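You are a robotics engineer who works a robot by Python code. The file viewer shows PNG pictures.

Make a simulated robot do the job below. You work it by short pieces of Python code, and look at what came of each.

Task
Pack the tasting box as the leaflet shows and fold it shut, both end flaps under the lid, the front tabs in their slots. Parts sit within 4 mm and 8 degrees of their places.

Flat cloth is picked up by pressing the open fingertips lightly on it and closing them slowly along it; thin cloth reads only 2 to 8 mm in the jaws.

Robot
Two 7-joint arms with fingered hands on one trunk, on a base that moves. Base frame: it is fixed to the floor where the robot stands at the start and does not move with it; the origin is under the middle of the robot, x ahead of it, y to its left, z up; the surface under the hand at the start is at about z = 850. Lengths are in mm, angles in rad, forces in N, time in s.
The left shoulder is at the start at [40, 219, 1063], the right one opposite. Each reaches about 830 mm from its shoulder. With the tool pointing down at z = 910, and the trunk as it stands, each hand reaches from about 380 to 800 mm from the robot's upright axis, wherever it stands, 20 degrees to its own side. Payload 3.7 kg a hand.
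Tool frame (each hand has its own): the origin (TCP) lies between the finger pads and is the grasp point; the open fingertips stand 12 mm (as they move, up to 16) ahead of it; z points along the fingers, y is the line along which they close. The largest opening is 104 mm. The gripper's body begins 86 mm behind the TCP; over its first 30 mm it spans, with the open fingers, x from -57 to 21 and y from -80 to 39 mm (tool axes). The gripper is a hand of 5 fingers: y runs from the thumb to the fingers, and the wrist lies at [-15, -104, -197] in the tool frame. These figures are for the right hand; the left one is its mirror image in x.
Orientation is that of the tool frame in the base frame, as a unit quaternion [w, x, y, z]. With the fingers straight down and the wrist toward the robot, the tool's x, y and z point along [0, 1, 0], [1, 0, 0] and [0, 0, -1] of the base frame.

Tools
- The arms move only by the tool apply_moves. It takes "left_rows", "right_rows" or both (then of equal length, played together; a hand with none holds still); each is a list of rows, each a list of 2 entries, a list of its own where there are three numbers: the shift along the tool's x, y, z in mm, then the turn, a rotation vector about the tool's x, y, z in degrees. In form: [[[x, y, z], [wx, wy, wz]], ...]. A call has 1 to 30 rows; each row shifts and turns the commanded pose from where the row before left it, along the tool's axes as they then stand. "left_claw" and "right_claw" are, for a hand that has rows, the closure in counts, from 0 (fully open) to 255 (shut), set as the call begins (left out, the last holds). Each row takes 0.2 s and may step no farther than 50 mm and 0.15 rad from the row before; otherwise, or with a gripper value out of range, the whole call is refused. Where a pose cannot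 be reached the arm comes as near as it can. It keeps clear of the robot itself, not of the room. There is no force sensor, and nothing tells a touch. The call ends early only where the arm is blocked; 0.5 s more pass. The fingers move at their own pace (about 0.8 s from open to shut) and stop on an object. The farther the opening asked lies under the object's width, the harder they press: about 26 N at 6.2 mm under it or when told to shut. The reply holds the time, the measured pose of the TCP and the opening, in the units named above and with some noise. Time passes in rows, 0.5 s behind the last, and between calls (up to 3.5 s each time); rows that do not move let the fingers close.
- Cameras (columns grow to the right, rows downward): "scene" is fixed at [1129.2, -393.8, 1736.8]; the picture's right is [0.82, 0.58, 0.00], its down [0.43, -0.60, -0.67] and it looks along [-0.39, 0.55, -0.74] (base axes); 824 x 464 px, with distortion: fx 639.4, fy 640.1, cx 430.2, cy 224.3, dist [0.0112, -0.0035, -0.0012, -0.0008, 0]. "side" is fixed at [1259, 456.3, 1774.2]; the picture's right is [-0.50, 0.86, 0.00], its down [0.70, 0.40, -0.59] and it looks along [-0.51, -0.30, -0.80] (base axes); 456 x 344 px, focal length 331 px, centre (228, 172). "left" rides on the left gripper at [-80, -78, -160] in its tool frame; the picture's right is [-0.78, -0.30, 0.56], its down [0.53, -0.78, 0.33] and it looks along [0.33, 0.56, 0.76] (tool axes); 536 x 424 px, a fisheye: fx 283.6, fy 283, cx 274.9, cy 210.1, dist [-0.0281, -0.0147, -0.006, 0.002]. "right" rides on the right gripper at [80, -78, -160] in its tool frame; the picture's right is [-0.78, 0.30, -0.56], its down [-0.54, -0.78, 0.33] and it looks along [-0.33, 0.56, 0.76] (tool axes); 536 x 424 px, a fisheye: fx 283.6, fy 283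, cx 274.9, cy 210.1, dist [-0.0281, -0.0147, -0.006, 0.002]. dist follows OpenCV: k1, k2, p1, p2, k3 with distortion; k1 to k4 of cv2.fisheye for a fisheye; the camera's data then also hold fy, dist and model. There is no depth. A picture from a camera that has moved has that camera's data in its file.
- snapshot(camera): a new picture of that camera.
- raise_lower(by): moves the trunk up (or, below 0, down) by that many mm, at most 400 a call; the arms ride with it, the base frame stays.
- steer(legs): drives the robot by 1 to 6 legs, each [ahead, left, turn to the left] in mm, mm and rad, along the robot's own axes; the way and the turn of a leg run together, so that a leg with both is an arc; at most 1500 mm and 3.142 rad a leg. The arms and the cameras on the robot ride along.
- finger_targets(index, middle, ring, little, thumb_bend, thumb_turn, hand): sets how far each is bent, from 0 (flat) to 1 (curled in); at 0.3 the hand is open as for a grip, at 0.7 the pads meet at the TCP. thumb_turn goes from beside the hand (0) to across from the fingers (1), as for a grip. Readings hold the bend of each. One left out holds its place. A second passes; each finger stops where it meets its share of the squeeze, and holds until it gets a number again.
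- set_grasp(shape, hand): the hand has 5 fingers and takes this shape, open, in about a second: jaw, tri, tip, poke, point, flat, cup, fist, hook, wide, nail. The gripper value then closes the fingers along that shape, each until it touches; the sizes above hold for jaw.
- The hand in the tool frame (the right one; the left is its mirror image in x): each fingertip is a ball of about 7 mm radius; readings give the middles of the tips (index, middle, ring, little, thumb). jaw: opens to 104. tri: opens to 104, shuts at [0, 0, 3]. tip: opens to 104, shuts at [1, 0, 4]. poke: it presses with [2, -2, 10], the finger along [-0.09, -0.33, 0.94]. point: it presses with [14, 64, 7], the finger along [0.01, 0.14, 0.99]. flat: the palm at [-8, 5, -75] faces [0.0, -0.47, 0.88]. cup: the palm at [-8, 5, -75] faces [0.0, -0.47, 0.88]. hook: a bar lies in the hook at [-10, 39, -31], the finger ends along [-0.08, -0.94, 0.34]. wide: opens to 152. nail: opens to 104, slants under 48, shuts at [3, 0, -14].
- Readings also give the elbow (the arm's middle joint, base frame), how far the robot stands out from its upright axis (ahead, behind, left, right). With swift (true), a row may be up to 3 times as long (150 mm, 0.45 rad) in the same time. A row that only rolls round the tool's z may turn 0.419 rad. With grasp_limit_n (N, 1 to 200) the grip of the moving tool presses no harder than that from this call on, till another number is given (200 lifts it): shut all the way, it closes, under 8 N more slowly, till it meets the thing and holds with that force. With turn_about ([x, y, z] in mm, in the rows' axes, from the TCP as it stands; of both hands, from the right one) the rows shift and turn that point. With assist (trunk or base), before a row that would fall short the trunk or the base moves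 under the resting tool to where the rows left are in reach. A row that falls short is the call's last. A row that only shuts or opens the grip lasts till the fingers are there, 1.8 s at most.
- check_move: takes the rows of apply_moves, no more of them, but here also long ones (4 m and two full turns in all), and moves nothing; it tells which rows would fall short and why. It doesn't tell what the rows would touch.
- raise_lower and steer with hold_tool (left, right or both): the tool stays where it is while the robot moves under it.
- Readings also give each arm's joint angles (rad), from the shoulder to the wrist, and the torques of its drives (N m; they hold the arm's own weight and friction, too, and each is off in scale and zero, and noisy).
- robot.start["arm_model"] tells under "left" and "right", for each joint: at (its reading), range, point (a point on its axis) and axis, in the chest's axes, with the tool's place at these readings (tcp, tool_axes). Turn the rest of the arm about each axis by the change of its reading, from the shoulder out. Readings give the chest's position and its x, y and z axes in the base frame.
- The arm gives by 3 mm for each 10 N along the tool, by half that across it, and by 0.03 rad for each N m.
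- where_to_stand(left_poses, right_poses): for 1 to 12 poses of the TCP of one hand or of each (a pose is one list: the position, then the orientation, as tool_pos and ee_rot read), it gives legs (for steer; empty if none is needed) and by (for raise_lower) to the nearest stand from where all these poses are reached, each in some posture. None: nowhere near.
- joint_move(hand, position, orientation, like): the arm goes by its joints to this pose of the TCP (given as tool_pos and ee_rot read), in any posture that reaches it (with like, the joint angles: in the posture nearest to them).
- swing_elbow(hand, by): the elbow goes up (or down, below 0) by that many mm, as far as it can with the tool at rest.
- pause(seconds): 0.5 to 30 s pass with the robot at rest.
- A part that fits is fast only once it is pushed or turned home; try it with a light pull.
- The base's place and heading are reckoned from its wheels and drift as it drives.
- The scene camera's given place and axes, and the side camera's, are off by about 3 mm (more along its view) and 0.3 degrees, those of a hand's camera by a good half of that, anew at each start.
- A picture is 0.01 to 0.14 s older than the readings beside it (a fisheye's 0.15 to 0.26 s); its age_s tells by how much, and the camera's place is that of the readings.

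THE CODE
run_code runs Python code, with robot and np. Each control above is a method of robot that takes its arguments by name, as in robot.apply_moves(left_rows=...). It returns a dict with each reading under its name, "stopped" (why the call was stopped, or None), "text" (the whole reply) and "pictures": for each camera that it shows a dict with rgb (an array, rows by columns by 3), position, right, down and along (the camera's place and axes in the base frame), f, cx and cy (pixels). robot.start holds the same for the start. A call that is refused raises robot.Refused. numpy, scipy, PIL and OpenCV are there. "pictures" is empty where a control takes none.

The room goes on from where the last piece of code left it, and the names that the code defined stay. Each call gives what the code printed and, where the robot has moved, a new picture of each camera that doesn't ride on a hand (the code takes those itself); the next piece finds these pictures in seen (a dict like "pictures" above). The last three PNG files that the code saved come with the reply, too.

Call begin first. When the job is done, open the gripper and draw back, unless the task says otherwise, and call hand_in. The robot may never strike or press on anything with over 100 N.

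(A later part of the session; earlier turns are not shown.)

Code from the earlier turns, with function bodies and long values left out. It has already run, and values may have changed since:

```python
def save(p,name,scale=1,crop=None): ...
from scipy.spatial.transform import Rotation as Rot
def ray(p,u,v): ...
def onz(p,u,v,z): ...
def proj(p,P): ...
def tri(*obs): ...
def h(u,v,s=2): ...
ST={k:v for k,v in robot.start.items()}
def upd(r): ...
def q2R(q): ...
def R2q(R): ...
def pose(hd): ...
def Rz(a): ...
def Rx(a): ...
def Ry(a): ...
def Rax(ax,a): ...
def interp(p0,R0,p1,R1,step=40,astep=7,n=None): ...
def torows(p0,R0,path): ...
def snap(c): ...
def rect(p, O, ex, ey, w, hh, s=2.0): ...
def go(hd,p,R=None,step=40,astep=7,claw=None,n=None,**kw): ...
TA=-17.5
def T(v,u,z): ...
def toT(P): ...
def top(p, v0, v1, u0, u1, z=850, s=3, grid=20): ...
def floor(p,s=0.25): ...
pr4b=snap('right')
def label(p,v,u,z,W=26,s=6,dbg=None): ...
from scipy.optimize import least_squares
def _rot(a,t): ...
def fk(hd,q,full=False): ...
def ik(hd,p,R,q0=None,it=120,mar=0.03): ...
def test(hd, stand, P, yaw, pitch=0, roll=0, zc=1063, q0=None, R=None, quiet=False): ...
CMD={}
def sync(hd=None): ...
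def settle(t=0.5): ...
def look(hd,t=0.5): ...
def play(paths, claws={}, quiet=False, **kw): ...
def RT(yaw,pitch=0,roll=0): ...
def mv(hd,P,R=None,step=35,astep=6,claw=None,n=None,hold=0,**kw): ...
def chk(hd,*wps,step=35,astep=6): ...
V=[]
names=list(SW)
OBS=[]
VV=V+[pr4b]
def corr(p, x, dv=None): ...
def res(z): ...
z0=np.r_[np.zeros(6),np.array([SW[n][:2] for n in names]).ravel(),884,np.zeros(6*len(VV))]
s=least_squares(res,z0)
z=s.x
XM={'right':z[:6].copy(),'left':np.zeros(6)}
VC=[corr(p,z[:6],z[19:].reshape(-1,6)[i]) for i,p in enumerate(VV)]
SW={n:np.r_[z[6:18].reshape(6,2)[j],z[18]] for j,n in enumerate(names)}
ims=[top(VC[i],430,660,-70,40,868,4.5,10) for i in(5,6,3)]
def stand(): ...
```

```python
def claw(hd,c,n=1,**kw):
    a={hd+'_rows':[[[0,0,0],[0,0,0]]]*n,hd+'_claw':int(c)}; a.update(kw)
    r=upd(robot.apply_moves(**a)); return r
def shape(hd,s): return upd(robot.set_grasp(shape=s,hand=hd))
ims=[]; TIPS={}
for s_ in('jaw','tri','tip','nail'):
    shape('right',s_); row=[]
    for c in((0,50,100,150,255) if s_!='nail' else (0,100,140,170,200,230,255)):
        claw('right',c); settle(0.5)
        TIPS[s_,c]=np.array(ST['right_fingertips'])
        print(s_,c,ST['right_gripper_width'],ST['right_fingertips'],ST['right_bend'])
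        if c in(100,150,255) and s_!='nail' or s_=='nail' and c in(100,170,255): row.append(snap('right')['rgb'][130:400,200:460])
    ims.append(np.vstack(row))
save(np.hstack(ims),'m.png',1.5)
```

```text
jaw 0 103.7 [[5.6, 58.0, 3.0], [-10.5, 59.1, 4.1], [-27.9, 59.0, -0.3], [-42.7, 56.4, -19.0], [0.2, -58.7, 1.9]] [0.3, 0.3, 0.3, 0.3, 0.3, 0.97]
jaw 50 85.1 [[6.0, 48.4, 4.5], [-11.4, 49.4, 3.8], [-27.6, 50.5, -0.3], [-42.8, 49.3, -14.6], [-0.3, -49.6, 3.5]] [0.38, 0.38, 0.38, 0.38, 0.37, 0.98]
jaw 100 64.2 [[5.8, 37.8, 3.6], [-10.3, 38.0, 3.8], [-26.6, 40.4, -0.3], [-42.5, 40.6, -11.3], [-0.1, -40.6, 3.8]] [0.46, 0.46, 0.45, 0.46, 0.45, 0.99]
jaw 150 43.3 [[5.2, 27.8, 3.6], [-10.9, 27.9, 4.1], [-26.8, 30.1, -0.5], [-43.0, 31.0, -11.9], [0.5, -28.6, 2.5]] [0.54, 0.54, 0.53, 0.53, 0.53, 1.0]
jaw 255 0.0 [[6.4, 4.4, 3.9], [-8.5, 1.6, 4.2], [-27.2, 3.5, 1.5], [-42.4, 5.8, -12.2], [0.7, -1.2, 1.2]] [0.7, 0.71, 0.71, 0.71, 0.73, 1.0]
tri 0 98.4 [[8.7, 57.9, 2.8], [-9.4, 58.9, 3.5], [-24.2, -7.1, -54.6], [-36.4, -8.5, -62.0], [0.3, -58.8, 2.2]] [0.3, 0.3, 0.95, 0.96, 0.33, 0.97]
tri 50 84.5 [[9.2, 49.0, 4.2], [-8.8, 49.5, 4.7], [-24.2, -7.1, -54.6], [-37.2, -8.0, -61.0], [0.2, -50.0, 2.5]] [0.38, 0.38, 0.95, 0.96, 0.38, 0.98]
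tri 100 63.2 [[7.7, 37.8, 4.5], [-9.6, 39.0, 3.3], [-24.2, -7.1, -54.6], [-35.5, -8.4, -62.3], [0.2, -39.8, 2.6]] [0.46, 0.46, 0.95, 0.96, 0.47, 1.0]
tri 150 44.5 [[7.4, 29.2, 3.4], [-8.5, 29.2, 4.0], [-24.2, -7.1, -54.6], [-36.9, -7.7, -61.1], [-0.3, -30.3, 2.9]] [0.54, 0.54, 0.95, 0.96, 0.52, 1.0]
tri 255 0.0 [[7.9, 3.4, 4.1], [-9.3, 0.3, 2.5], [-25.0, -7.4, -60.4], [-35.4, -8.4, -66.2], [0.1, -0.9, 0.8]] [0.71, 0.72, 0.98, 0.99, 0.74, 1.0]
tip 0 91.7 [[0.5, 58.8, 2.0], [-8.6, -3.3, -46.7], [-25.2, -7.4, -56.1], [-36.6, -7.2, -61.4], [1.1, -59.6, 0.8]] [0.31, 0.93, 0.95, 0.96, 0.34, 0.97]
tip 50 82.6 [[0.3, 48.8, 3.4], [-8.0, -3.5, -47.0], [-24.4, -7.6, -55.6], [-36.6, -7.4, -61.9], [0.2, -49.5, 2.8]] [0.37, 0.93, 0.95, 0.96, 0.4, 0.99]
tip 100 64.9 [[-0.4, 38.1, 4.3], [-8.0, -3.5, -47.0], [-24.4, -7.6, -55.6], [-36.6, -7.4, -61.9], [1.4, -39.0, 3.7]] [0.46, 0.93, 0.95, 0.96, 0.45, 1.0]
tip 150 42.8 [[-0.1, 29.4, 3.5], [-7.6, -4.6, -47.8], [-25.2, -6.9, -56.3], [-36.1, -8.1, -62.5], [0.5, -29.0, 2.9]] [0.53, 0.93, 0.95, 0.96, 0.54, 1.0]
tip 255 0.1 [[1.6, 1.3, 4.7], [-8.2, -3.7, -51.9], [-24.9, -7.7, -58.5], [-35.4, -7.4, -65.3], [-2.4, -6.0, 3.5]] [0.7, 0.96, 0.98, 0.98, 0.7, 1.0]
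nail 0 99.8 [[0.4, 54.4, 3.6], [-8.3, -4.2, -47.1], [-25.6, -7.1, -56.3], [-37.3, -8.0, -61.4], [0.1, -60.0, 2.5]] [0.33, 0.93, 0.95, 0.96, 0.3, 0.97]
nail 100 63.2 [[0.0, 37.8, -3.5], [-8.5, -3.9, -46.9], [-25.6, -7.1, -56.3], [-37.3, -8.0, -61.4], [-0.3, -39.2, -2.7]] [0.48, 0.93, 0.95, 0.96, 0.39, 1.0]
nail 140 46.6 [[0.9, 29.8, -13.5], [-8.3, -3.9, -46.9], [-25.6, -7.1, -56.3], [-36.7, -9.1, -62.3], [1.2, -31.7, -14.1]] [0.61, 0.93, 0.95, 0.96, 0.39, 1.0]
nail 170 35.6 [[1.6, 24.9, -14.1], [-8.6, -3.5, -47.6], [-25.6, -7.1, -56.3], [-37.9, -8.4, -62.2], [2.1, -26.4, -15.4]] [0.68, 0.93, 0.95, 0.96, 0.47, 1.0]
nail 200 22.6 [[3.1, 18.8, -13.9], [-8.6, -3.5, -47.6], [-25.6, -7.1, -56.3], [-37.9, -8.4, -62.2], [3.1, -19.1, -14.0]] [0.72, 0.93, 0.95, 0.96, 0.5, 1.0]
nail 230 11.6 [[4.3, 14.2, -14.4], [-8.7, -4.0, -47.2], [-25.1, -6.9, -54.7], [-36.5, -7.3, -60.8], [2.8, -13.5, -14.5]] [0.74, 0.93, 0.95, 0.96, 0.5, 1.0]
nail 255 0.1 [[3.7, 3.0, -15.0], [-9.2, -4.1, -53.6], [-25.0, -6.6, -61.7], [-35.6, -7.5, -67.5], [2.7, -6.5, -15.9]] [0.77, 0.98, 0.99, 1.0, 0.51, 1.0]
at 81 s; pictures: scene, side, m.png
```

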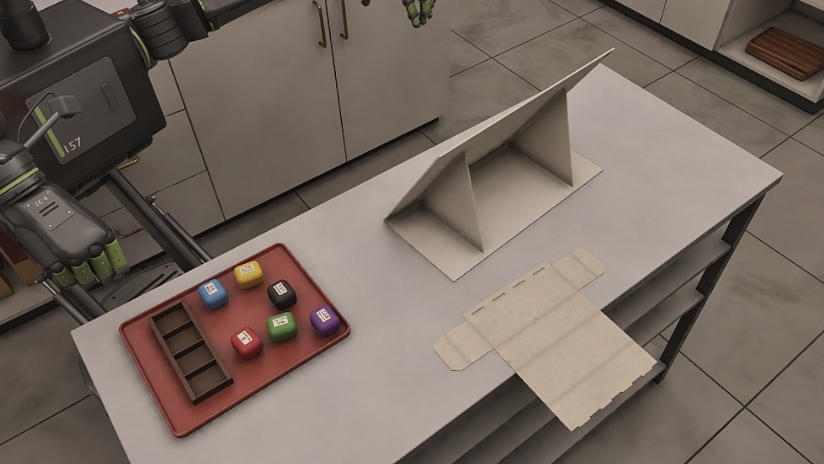

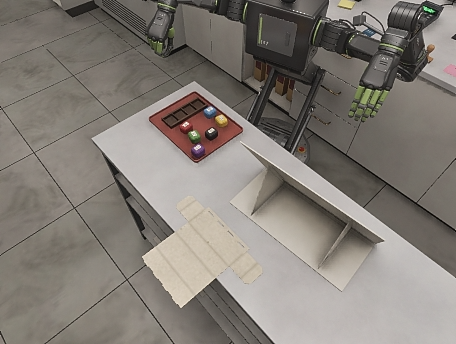

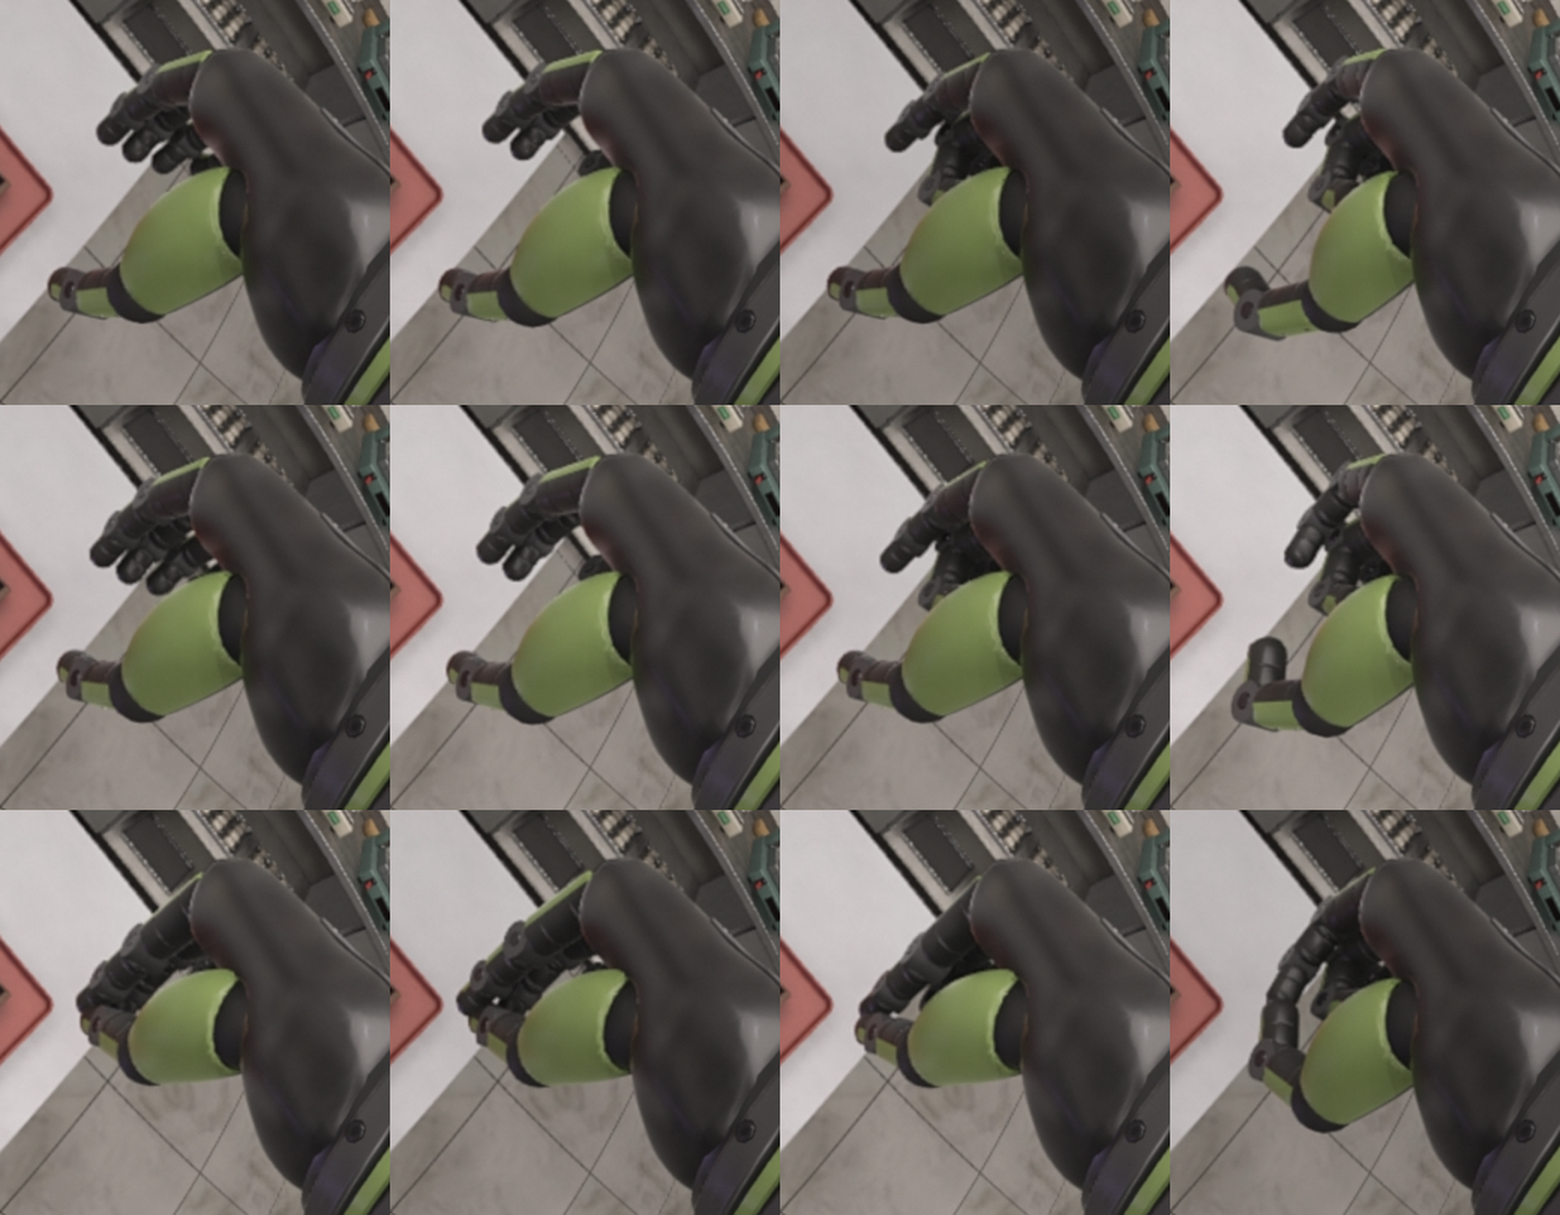

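```python
def fine(hd,P,R=None,it=2,tol=0.7,**kw):
    # reach P as measured: shift the command by the residual
    P=np.array(P,float)
    if R is None: R=CMD[hd][1]
    for k in range(it):
        settle(0.5); e=P-toT(pose(hd)[0])
        if np.abs(e).max()<tol: break
        mv(hd,toT(CMD[hd][0])+e,R,quiet=True,**kw)
    settle(0.5); print(hd,'fine',toT(pose(hd)[0]).round(1),'cmd',toT(CMD[hd][0]).round(1))
def lookc(hd,t=0.5): return corr(look(hd,t),XM[hd])
def tipsT(hd):
    p,R=pose(hd); return np.array([toT(p+R@np.array(t)) for t in ST[hd+'_fingertips']])
shape('right','tri'); claw('right',50)
chk('right',((543,-16,1020),RT(-35)),((543,-16,960),RT(-90)),((543,-16,865),RT(-90)))
```

```text
every row is in reach
at 83 s; pictures: scene, side
```

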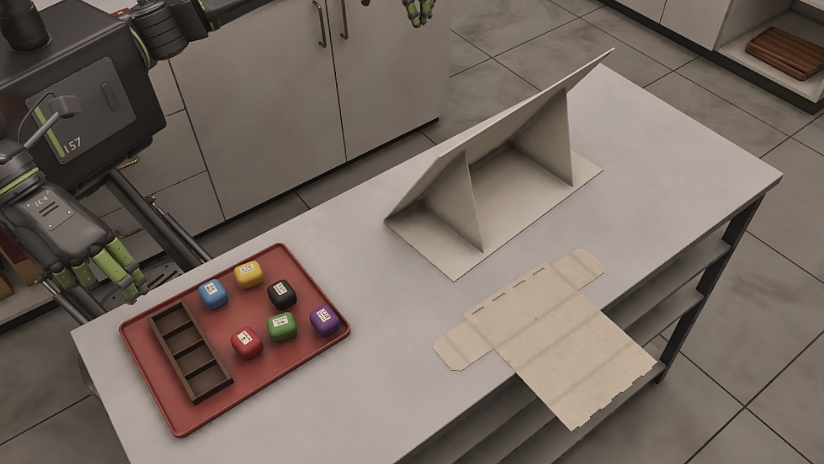

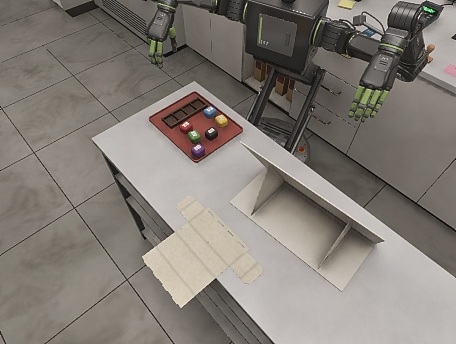

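```python
mv('right',(543,-16,1020),RT(-35)); mv('right',(543,-16,960),RT(-90)); mv('right',(543.2,-16.2,900),RT(-90),step=15)
fine('right',(543.2,-16.2,900))
p=lookc('right'); save(p,'r.png',2); save(top(p,430,660,-100,100,868,4.5,10),'t.png'); print(tipsT('right'))
```

```text
right T [ 539.   -16.4 1021. ] err [-4.  -0.4  1. ] aerr [-0.2 -0.1  0.3] w 84.0
right T [540.7 -16.8 962.4] err [-2.3 -0.8  2.4] aerr [-0.3 -0.2  0.1] w 84.0
right T [540.5 -19.  901.9] err [-2.7 -2.8  1.9] aerr [-0.1 -0.2  0.3] w 84.0
right fine [543.1 -18.2 899.8] cmd [546.  -15.2 898. ]
[[552.53 -66.69 895.51]
 [534.13 -66.67 895.5 ]
 [517.42 -11.68 954.43]
 [506.78  -9.62 959.47]
 [542.49  32.66 895.84]]
at 92 s; pictures: scene, side, r.png, t.png
```

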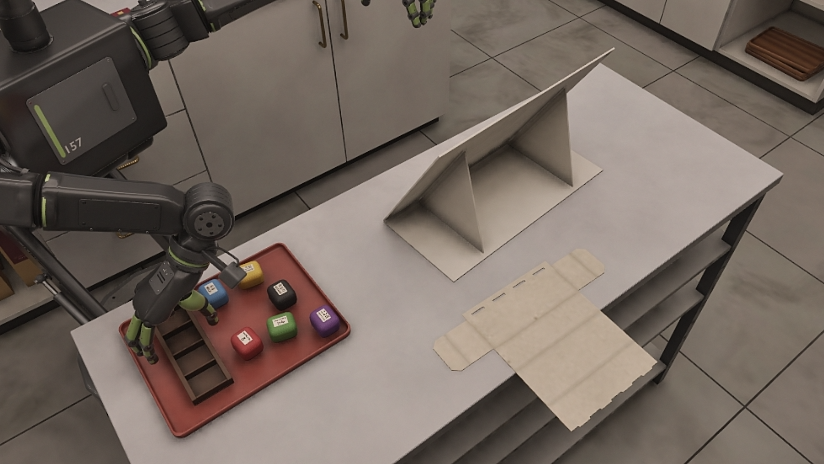

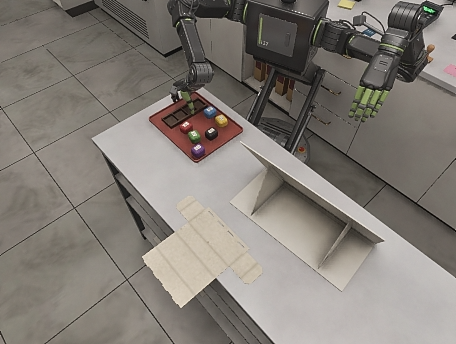

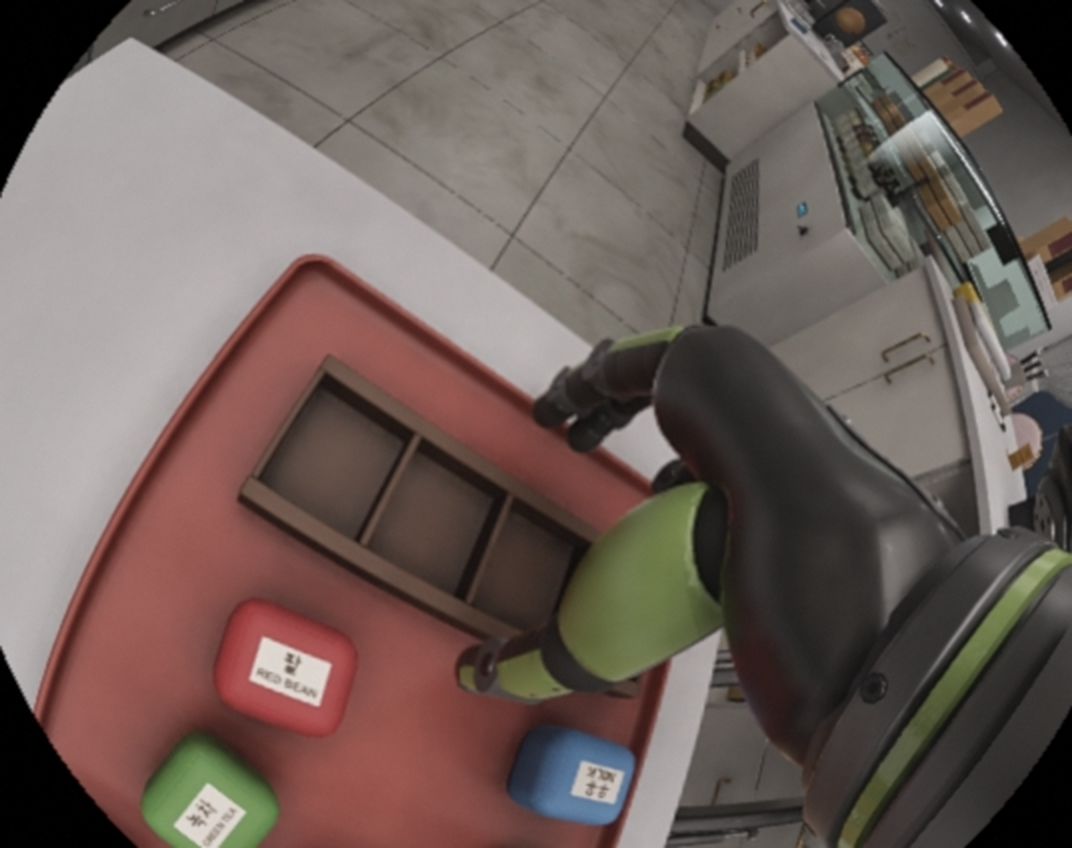

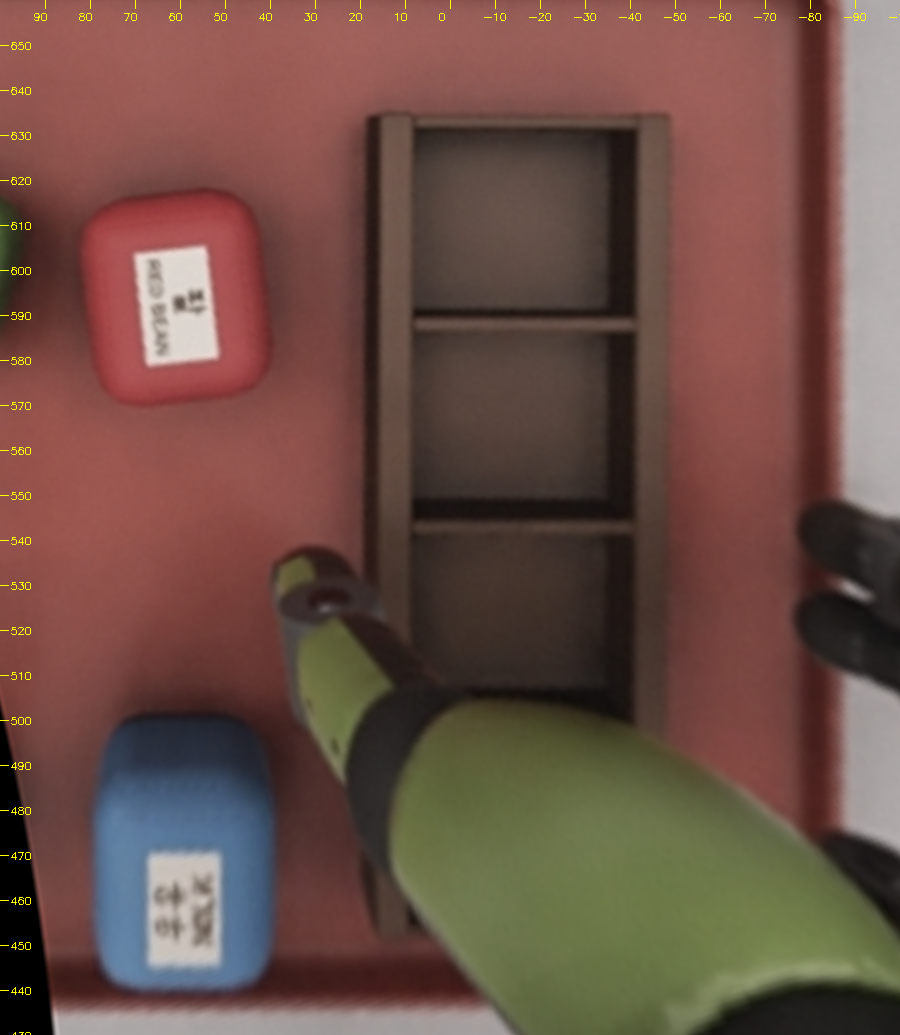

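```python
c=toT(CMD['right'][0])
mv('right',(c[0],c[1]+1.5,c[2]-26),step=10); fine('right',(543.2,-16.5,866),it=1); print(tipsT('right'))
claw('right',255,grasp_limit_n=12); settle(); print(ST['right_gripper_width'],tipsT('right'))
p=lookc('right'); save(p,'r.png',2)
c=toT(CMD['right'][0]); mv('right',c+[0,0,20],step=7); mv('right',c+[0,0,70],step=20)
pI=lookc('right'); save(pI,'r2.png',2); print(ST['right_gripper_width'],tipsT('right'))
```

```text
right T [545.4 -15.  873.9] err [-0.6 -1.3  1.9] aerr [-0.1 -0.2  0.4] w 84.0
right fine [542.9 -15.8 866.6] cmd [544.6 -15.  863.6]
[[552.41 -64.33 862.41]
 [534.01 -64.35 862.4 ]
 [517.19  -9.39 921.33]
 [506.55  -7.35 926.37]
 [542.17  35.01 862.74]]
57.5 [[550.89 -50.94 863.29]
 [532.99 -50.86 863.08]
 [517.61  -9.88 930.34]
 [506.47  -8.95 935.77]
 [542.42  22.5  863.86]]
right T [540.9 -17.3 886.2] err [-3.7 -2.4  2.6] aerr [-0.2 -0.3  0.4] w 58.8
right T [540.9 -17.1 935.9] err [-3.7 -2.2  2.3] aerr [-0.1 -0.2  0.4] w 57.4
57.4 [[ 548.65  -52.49  932.39]
 [ 532.35  -52.09  932.08]
 [ 515.37  -12.93 1000.24]
 [ 503.34  -12.2  1005.26]
 [ 540.78   21.56  932.16]]
at 100 s; pictures: scene, side, r.png, r2.png
```

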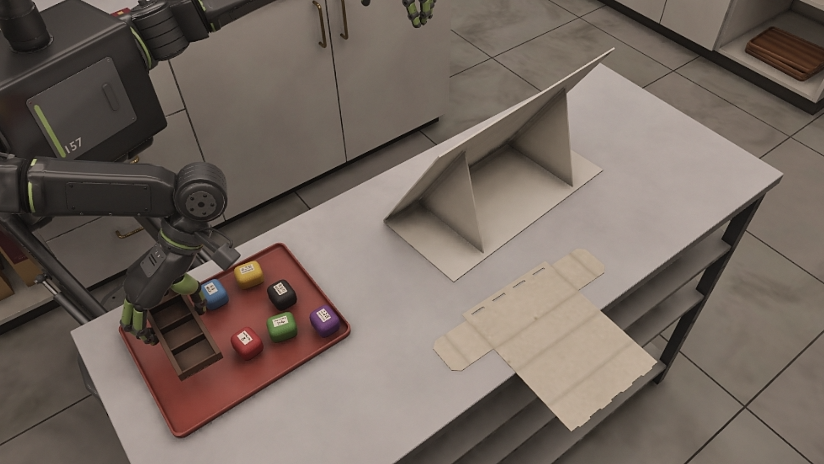

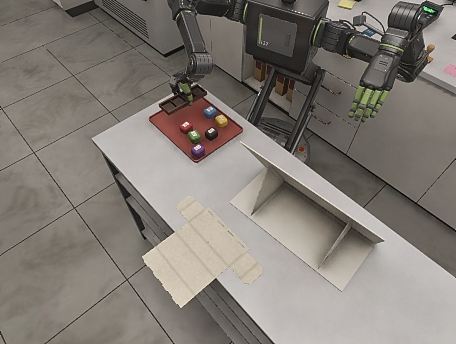

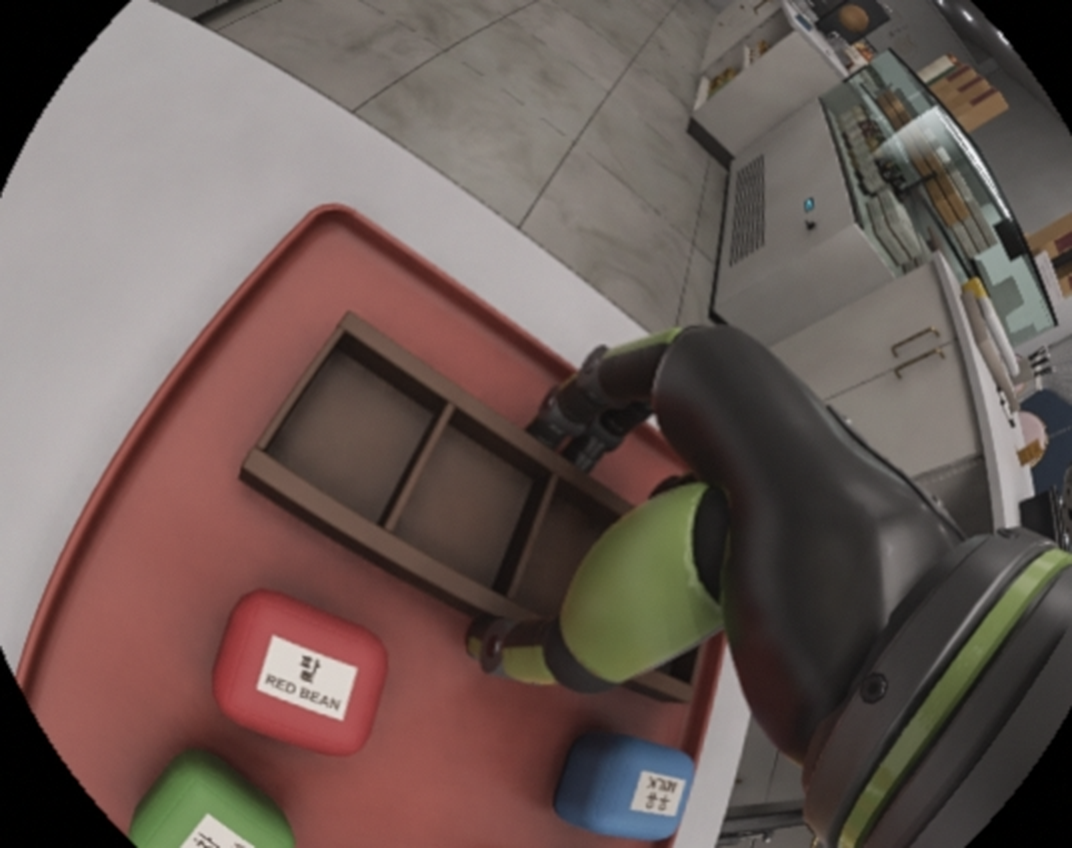

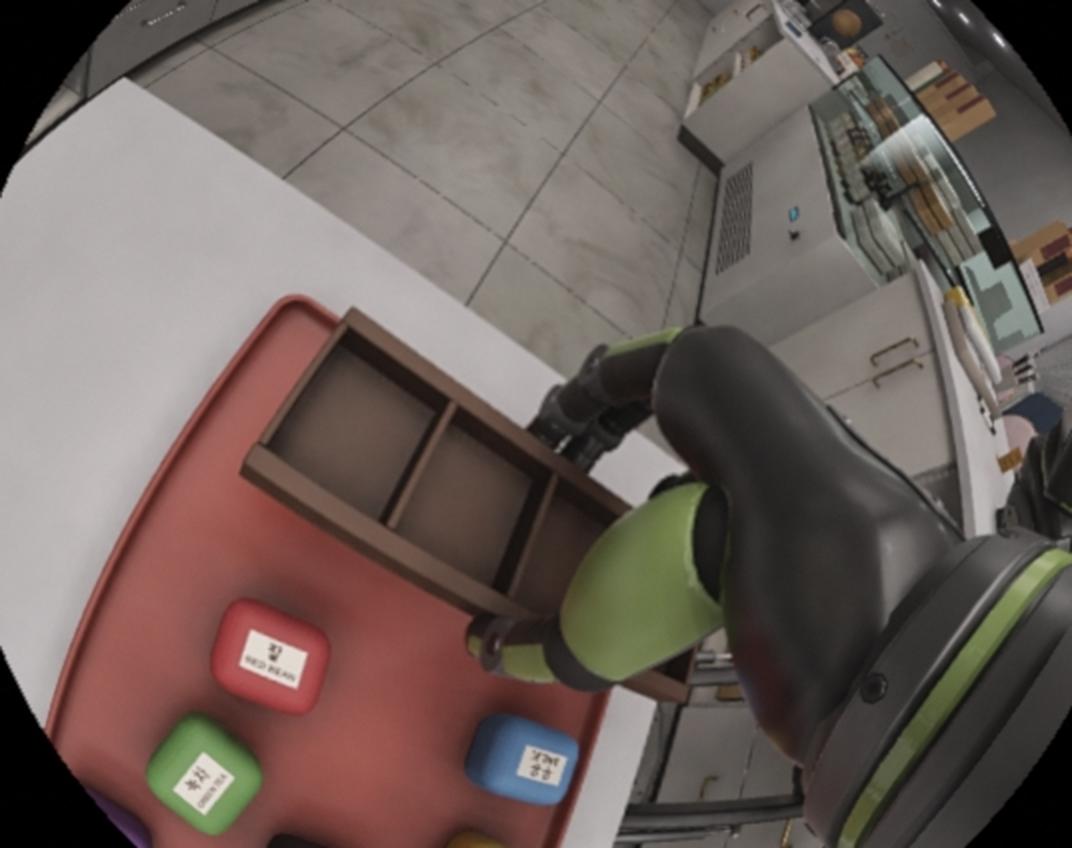

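```python
mv('right',(540,-30,1010),RT(-90),step=25); mv('right',(470,-120,1040),RT(0),step=25,astep=5)
shape('left','tri'); claw('left',80); sync('left')
print(toT(CMD['left'][0]))
VL=[]
wps=[((430,400,1080),RT(0)),((520,260,1000),RT(0)),((600,240,1000),RT(-20)),((540,170,980),RT(-60)),((500,140,990),RT(-101))]
chk('left',*wps)
for P,R in wps:
    test('left',stand(),P,0,R=Rz(-TA)@R)
```

```text
right T [ 536.8  -32.5 1013.6] err [-3.2 -2.5  3.6] aerr [-0.1 -0.2  0.4] w 57.6
right T [ 467.1 -123.  1042.8] err [-2.9 -3.   2.8] aerr [-0.1 -0.1  0.4] w 57.3
[ 323.19  541.97 1152.  ]
every row is in reach
left (430, 400, 1080) 0 0 OK  0.0 0.0 [ 1.89  0.91 -1.32  1.57  1.54 -1.47  0.38] margin 0.54 6
left (520, 260, 1000) 0 0 OK  0.0 0.0 [ 1.77  0.55 -1.43  1.52  1.32 -1.32  0.7 ] margin 0.69 6
left (600, 240, 1000) 0 0 OK  0.0 0.0 [ 1.69  0.28 -1.3   0.97  1.48 -1.24  0.04] margin 0.68 2
left (540, 170, 980) 0 0 OK  0.0 0.0 [ 1.6   0.27 -1.21  1.07  1.76 -1.36 -0.56] margin 0.64 6
left (500, 140, 990) 0 0 OK  0.0 0.0 [ 1.65  0.09 -1.19  0.78  1.99 -1.73 -1.23] margin 0.28 6
at 108 s; pictures: scene, side
```

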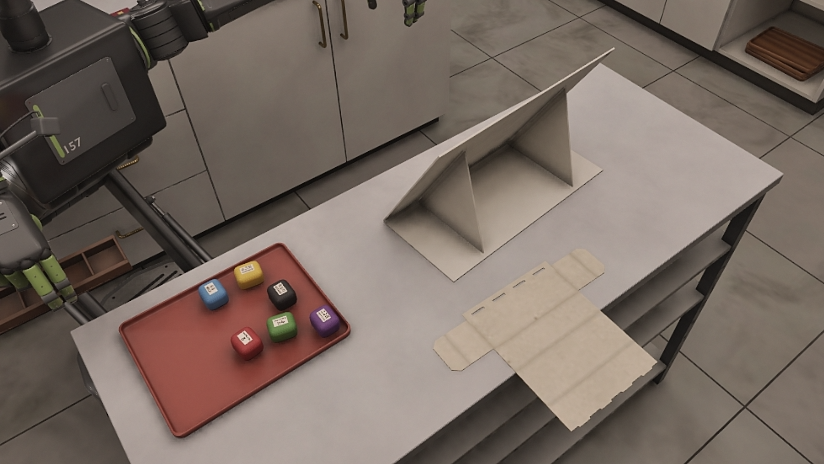

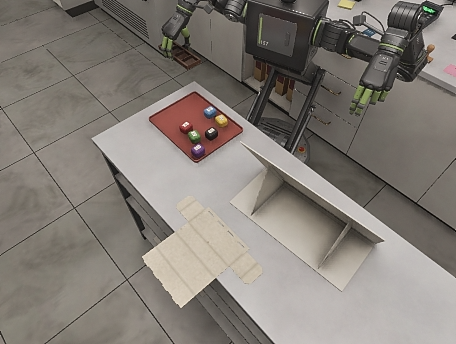

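```python
mv('left',*wps[0])
for P,R in wps[1:]:
    mv('left',P,R); VL.append(look('left'))
save(np.vstack([np.hstack([v['rgb'] for v in VL[:2]]),np.hstack([v['rgb'] for v in VL[2:]])]),'m.png')
OL=[]
for i,p in enumerate(VL):
    for j,n in enumerate(names):
        uv0=proj(p,T(*SW[n]))
        if not(14<uv0[0]<520 and 14<uv0[1]<410) or np.hypot(uv0[0]-275,uv0[1]-210)>275: continue
        try: c,an,a,b=label(p,*SW[n])
        except: continue
        if not(22<a<25 and 14<b<16.5): continue
        OL.append((i,n,proj(p,T(*c)))); print(i,n,(c-SW[n])[:2].round(1),round(an,1),round(a,1),round(b,1))
def resl(z):
    x=z[:6]; dv=z[9:].reshape(-1,6); o=[]
    cs=[corr(p,x,dv[i]) for i,p in enumerate(VL)]
    for i,n,uv in OL: o+=list((proj(cs[i],T(*(SW[n]+z[6:9])))-uv)/0.3)
    return np.r_[o,x[:3]/1.5,x[3:]/0.17,z[6:9]/1.0,(dv[:,:3]/0.8).ravel(),(dv[:,3:]/0.1).ravel()]
s=least_squares(resl,np.zeros(9+6*len(VL))); print(s.cost,s.x[:9]); print(s.x[9:].reshape(-1,6)); XM['left']=s.x[:6].copy()
```

```text
left T [ 430.8  400.7 1076.7] err [ 0.8  0.7 -3.3] aerr [-0.2  0.1 -0.1] w 70.0
left T [523.4 257.1 998.6] err [ 3.4 -2.9 -1.4] aerr [-0.1  0.2 -0.1] w 70.0
left T [ 600.2  236.2 1001.5] err [ 0.2 -3.8  1.5] aerr [ 0.2  0.1 -0.3] w 70.0
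left T [539.1 167.4 979.4] err [-0.9 -2.6 -0.6] aerr [ 0.1 -0.1 -0.1] w 70.0
left T [497.2 137.8 987.7] err [-2.8 -2.2 -2.3] aerr [0.2 0.2 0.1] w 70.0
0 purple [ 2.  -1.9] 0.0 23.5 15.3
0 green [ 1.9 -2.3] 75.3 23.1 15.3
0 red [ 2.  -2.6] 6.1 23.2 15.1
0 yellow [ 1.  -2.7] 79.7 23.1 15.1
0 black [ 1.5 -2.4] 0.6 23.3 15.2
1 purple [ 1.  -2.1] 0.7 23.4 15.2
1 green [ 0.9 -2.3] 75.1 23.1 15.1
1 red [ 0.9 -2.7] 6.5 23.1 15.2
1 yellow [ 0.1 -2.5] 79.7 23.0 14.9
1 black [ 0.5 -2.4] 0.0 23.2 15.0
2 green [ 2.1 -3.4] 75.7 23.3 15.5
2 red [ 2.3 -3.9] 5.9 23.7 15.5
2 yellow [ 0.9 -3.6] 79.9 23.3 15.2
2 blue [ 1.3 -4.1] 0.0 23.2 15.3
2 black [ 1.4 -3.3] 0.0 23.3 15.2
3 purple [ 1.7 -1.2] 0.0 23.5 15.2
3 yellow [ 1.3 -2.2] 79.8 23.2 15.0
3 blue [ 1.8 -2.4] 0.0 23.3 15.7
4.717764718697245 [ 0.4  -0.08  0.88  0.08  0.02  0.13  0.47 -1.55  0.39]
[[ 0.19  0.25 -0.11  0.02 -0.01 -0.01]
 [ 0.4  -0.06 -0.   -0.01 -0.03  0.03]
 [ 0.1   0.76 -0.3   0.07  0.01  0.  ]
 [-0.67  0.09  0.17  0.    0.03 -0.07]]
at 120 s; pictures: scene, side, m.png
```

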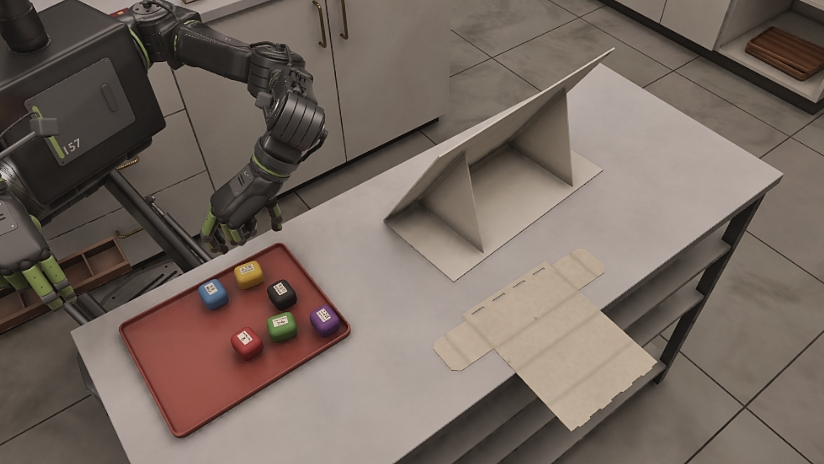

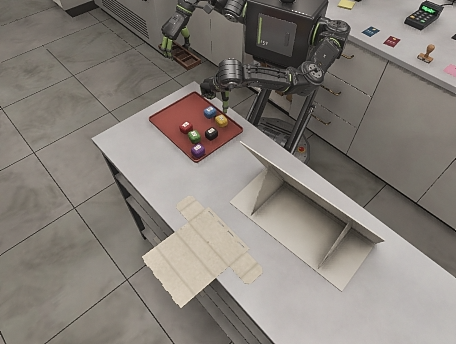

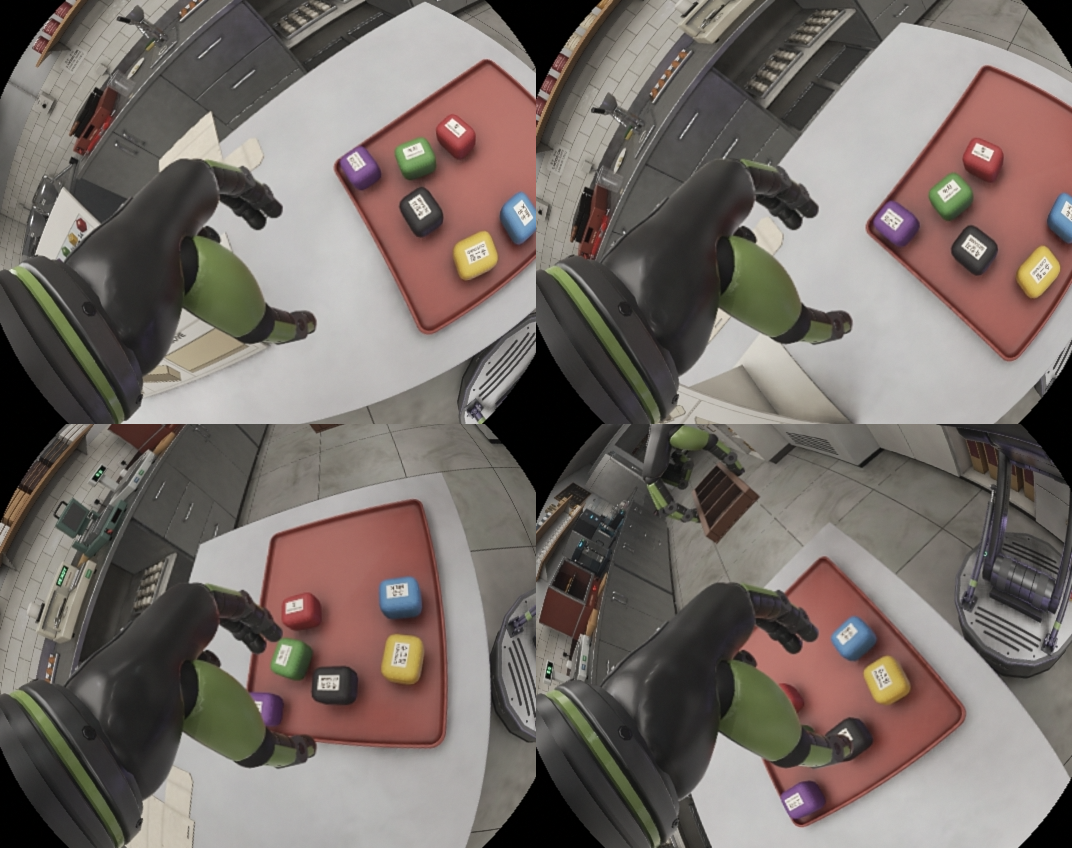

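```python
claw('left',112)
mv('left',(474,124,915),RT(-100.5),step=20); fine('left',(474,124,915),it=1)
p=lookc('left'); c,an,a,b=label(p,*SW['yellow']); print(c,an,a,b); print(tipsT('left')); save(p,'l.png',2)
```

```text
left T [472.  122.3 912.9] err [-2.  -1.7 -2.1] aerr [ 0.3  0.1 -0.2] w 58.6
left fine [473.8 123.5 914.9] cmd [475.9 125.8 916.7]
[475.76 122.13 887.46] 79.38034 23.005350748697918 14.743082682291666
[[459.56  89.98 910.67]
 [474.75  86.34 911.25]
 [499.94 125.46 970.6 ]
 [510.9  123.63 977.09]
 [480.97 158.97 912.14]]
at 124 s; pictures: scene, side, l.png
```

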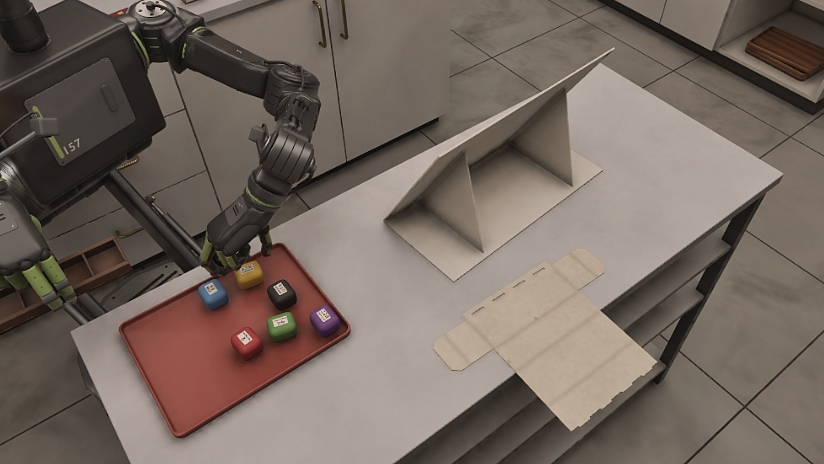

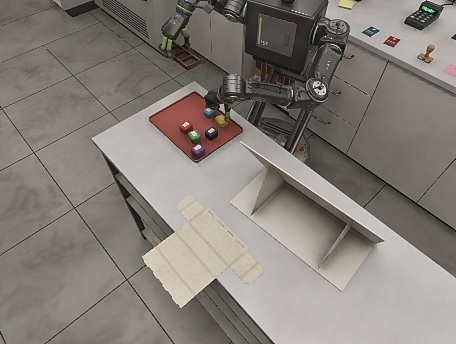

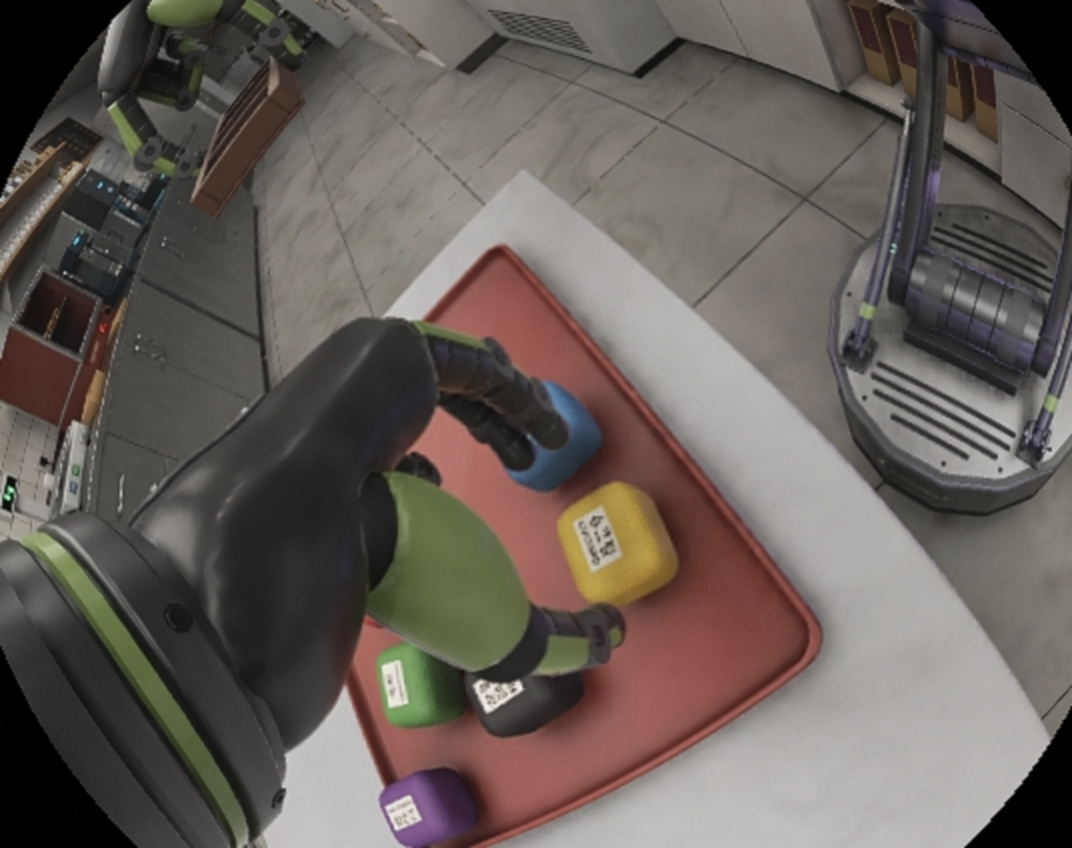

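```python
c=toT(CMD['left'][0]); mv('left',c+[1.3,0.5,-30],step=10); fine('left',(475.2,123.7,877.5),it=1); print(tipsT('left'))
claw('left',255,grasp_limit_n=8); settle(); print(ST['left_gripper_width'],tipsT('left'))
p=lookc('left'); save(p,'l.png',2)
c=toT(CMD['left'][0]); mv('left',c+[0,0,24],step=8); mv('left',c+[0,0,90],step=22)
pY=lookc('left'); save(pY,'l2.png',2); print(ST['left_gripper_width'],ST['left_fingertips'])
```

```text
left T [475.3 125.3 886.7] err [-1.9 -1.   0. ] aerr [-0.2 -0.1 -0.4] w 58.5
left fine [476.1 123.2 885.3] cmd [477.3 124.7 877.6]
[[461.93  89.43 882.25]
 [477.88  88.21 882.72]
 [501.83 127.03 941.21]
 [512.73 125.44 947.85]
 [483.33 158.44 881.44]]
43.1 [[462.02  94.26 882.96]
 [477.49  88.41 883.24]
 [500.4  124.33 947.17]
 [511.53 122.61 951.59]
 [480.21 145.96 882.93]]
left T [476.3 123.8 900.3] err [-1.  -0.9 -1.3] aerr [ 0.1 -0.  -0.4] w 41.7
left T [476.6 121.1 965.8] err [-0.6 -3.6 -1.8] aerr [ 0.2  0.1 -0.4] w 41.7
41.7 [[-7.4, 28.3, 3.3], [8.7, 29.7, 2.9], [25.2, -4.4, -65.0], [37.2, -5.4, -69.8], [0.6, -25.9, 1.8]]
at 132 s; pictures: scene, side, l.png, l2.png
```

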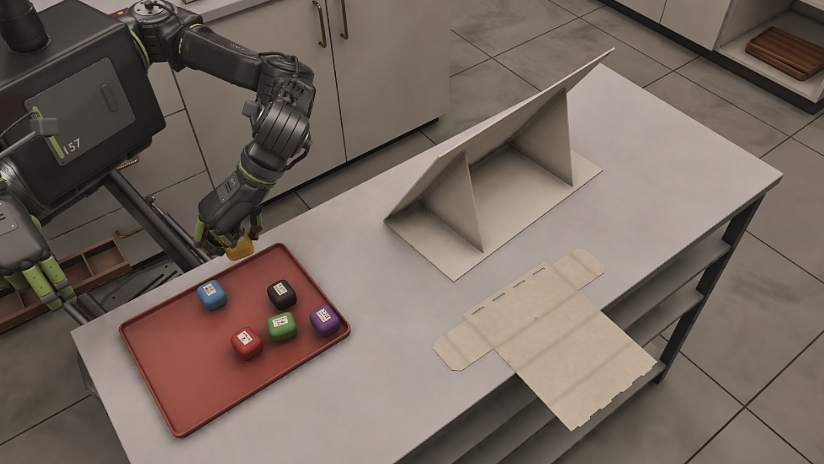

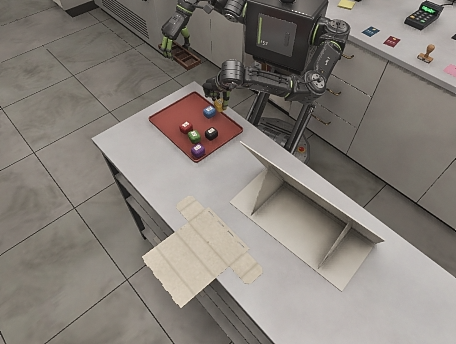

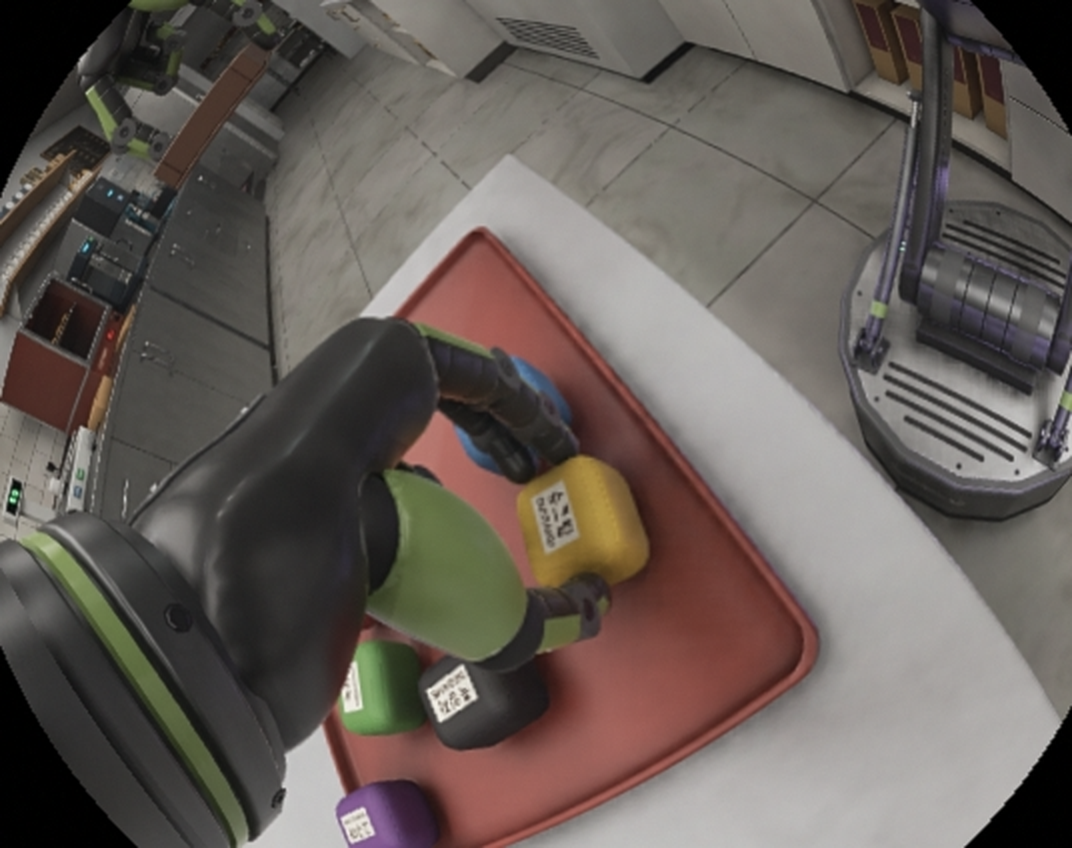

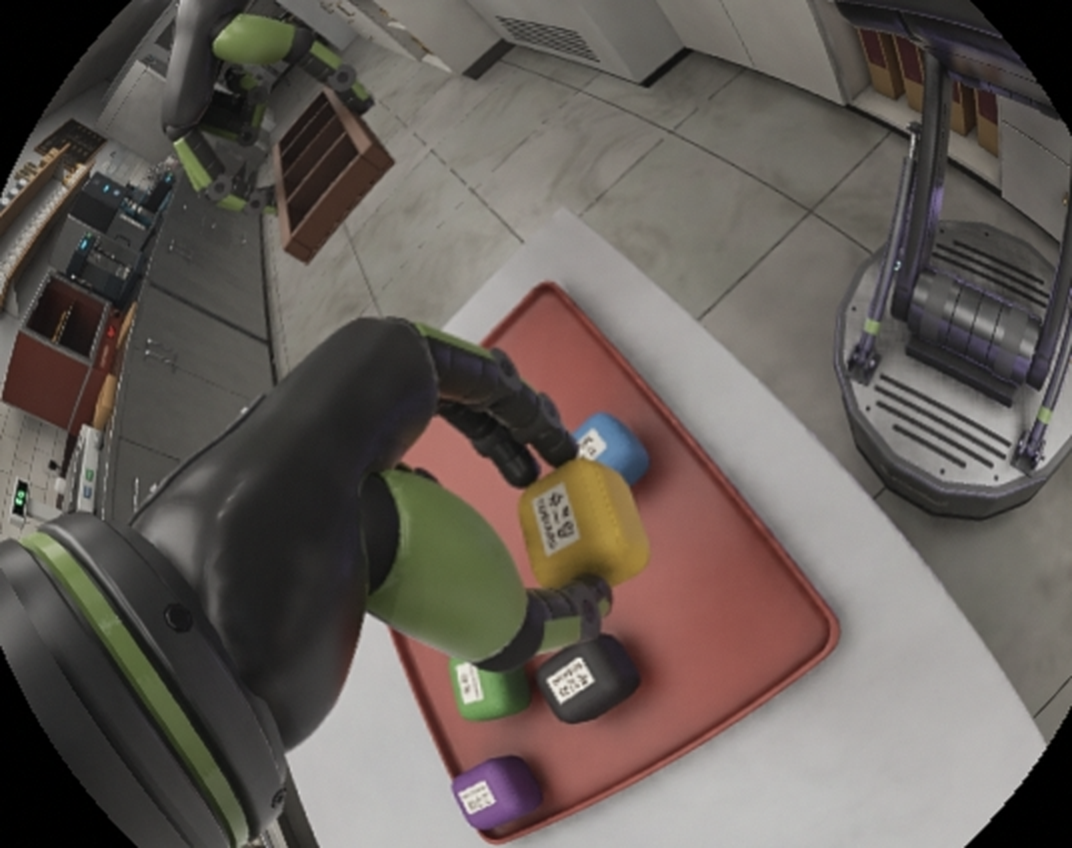

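```python
mv('right',(450,-260,1060),RT(-10),step=25)
chk('left',((530,20,940),RT(-90)),((530,20,886),RT(-90)))
mv('left',(530,20,935),RT(-90),step=25); mv('left',(530,20,895),step=12); fine('left',(530,20,890),it=1)
p=lookc('left'); save(p,'l.png',2); print(tipsT('left'))
```

```text
right T [ 448.1 -262.3 1062.3] err [-1.9 -2.3  2.3] aerr [-0.1  0.1  0.4] w 58.4
every row is in reach
left T [528.7  18.  933.6] err [-1.3 -2.  -1.4] aerr [ 0.1  0.1 -0.1] w 40.1
left T [529.2  20.8 892.7] err [-0.8  0.8 -2.3] aerr [ 0.1  0.1 -0.2] w 40.1
left fine [531.   20.9 889.5] cmd [530.8  19.1 891.9]
[[523.43  -7.23 886.17]
 [539.53  -8.7  886.53]
 [556.21  24.73 954.15]
 [568.33  26.17 959.22]
 [532.44  47.53 886.94]]
at 138 s; pictures: scene, side, l.png
```

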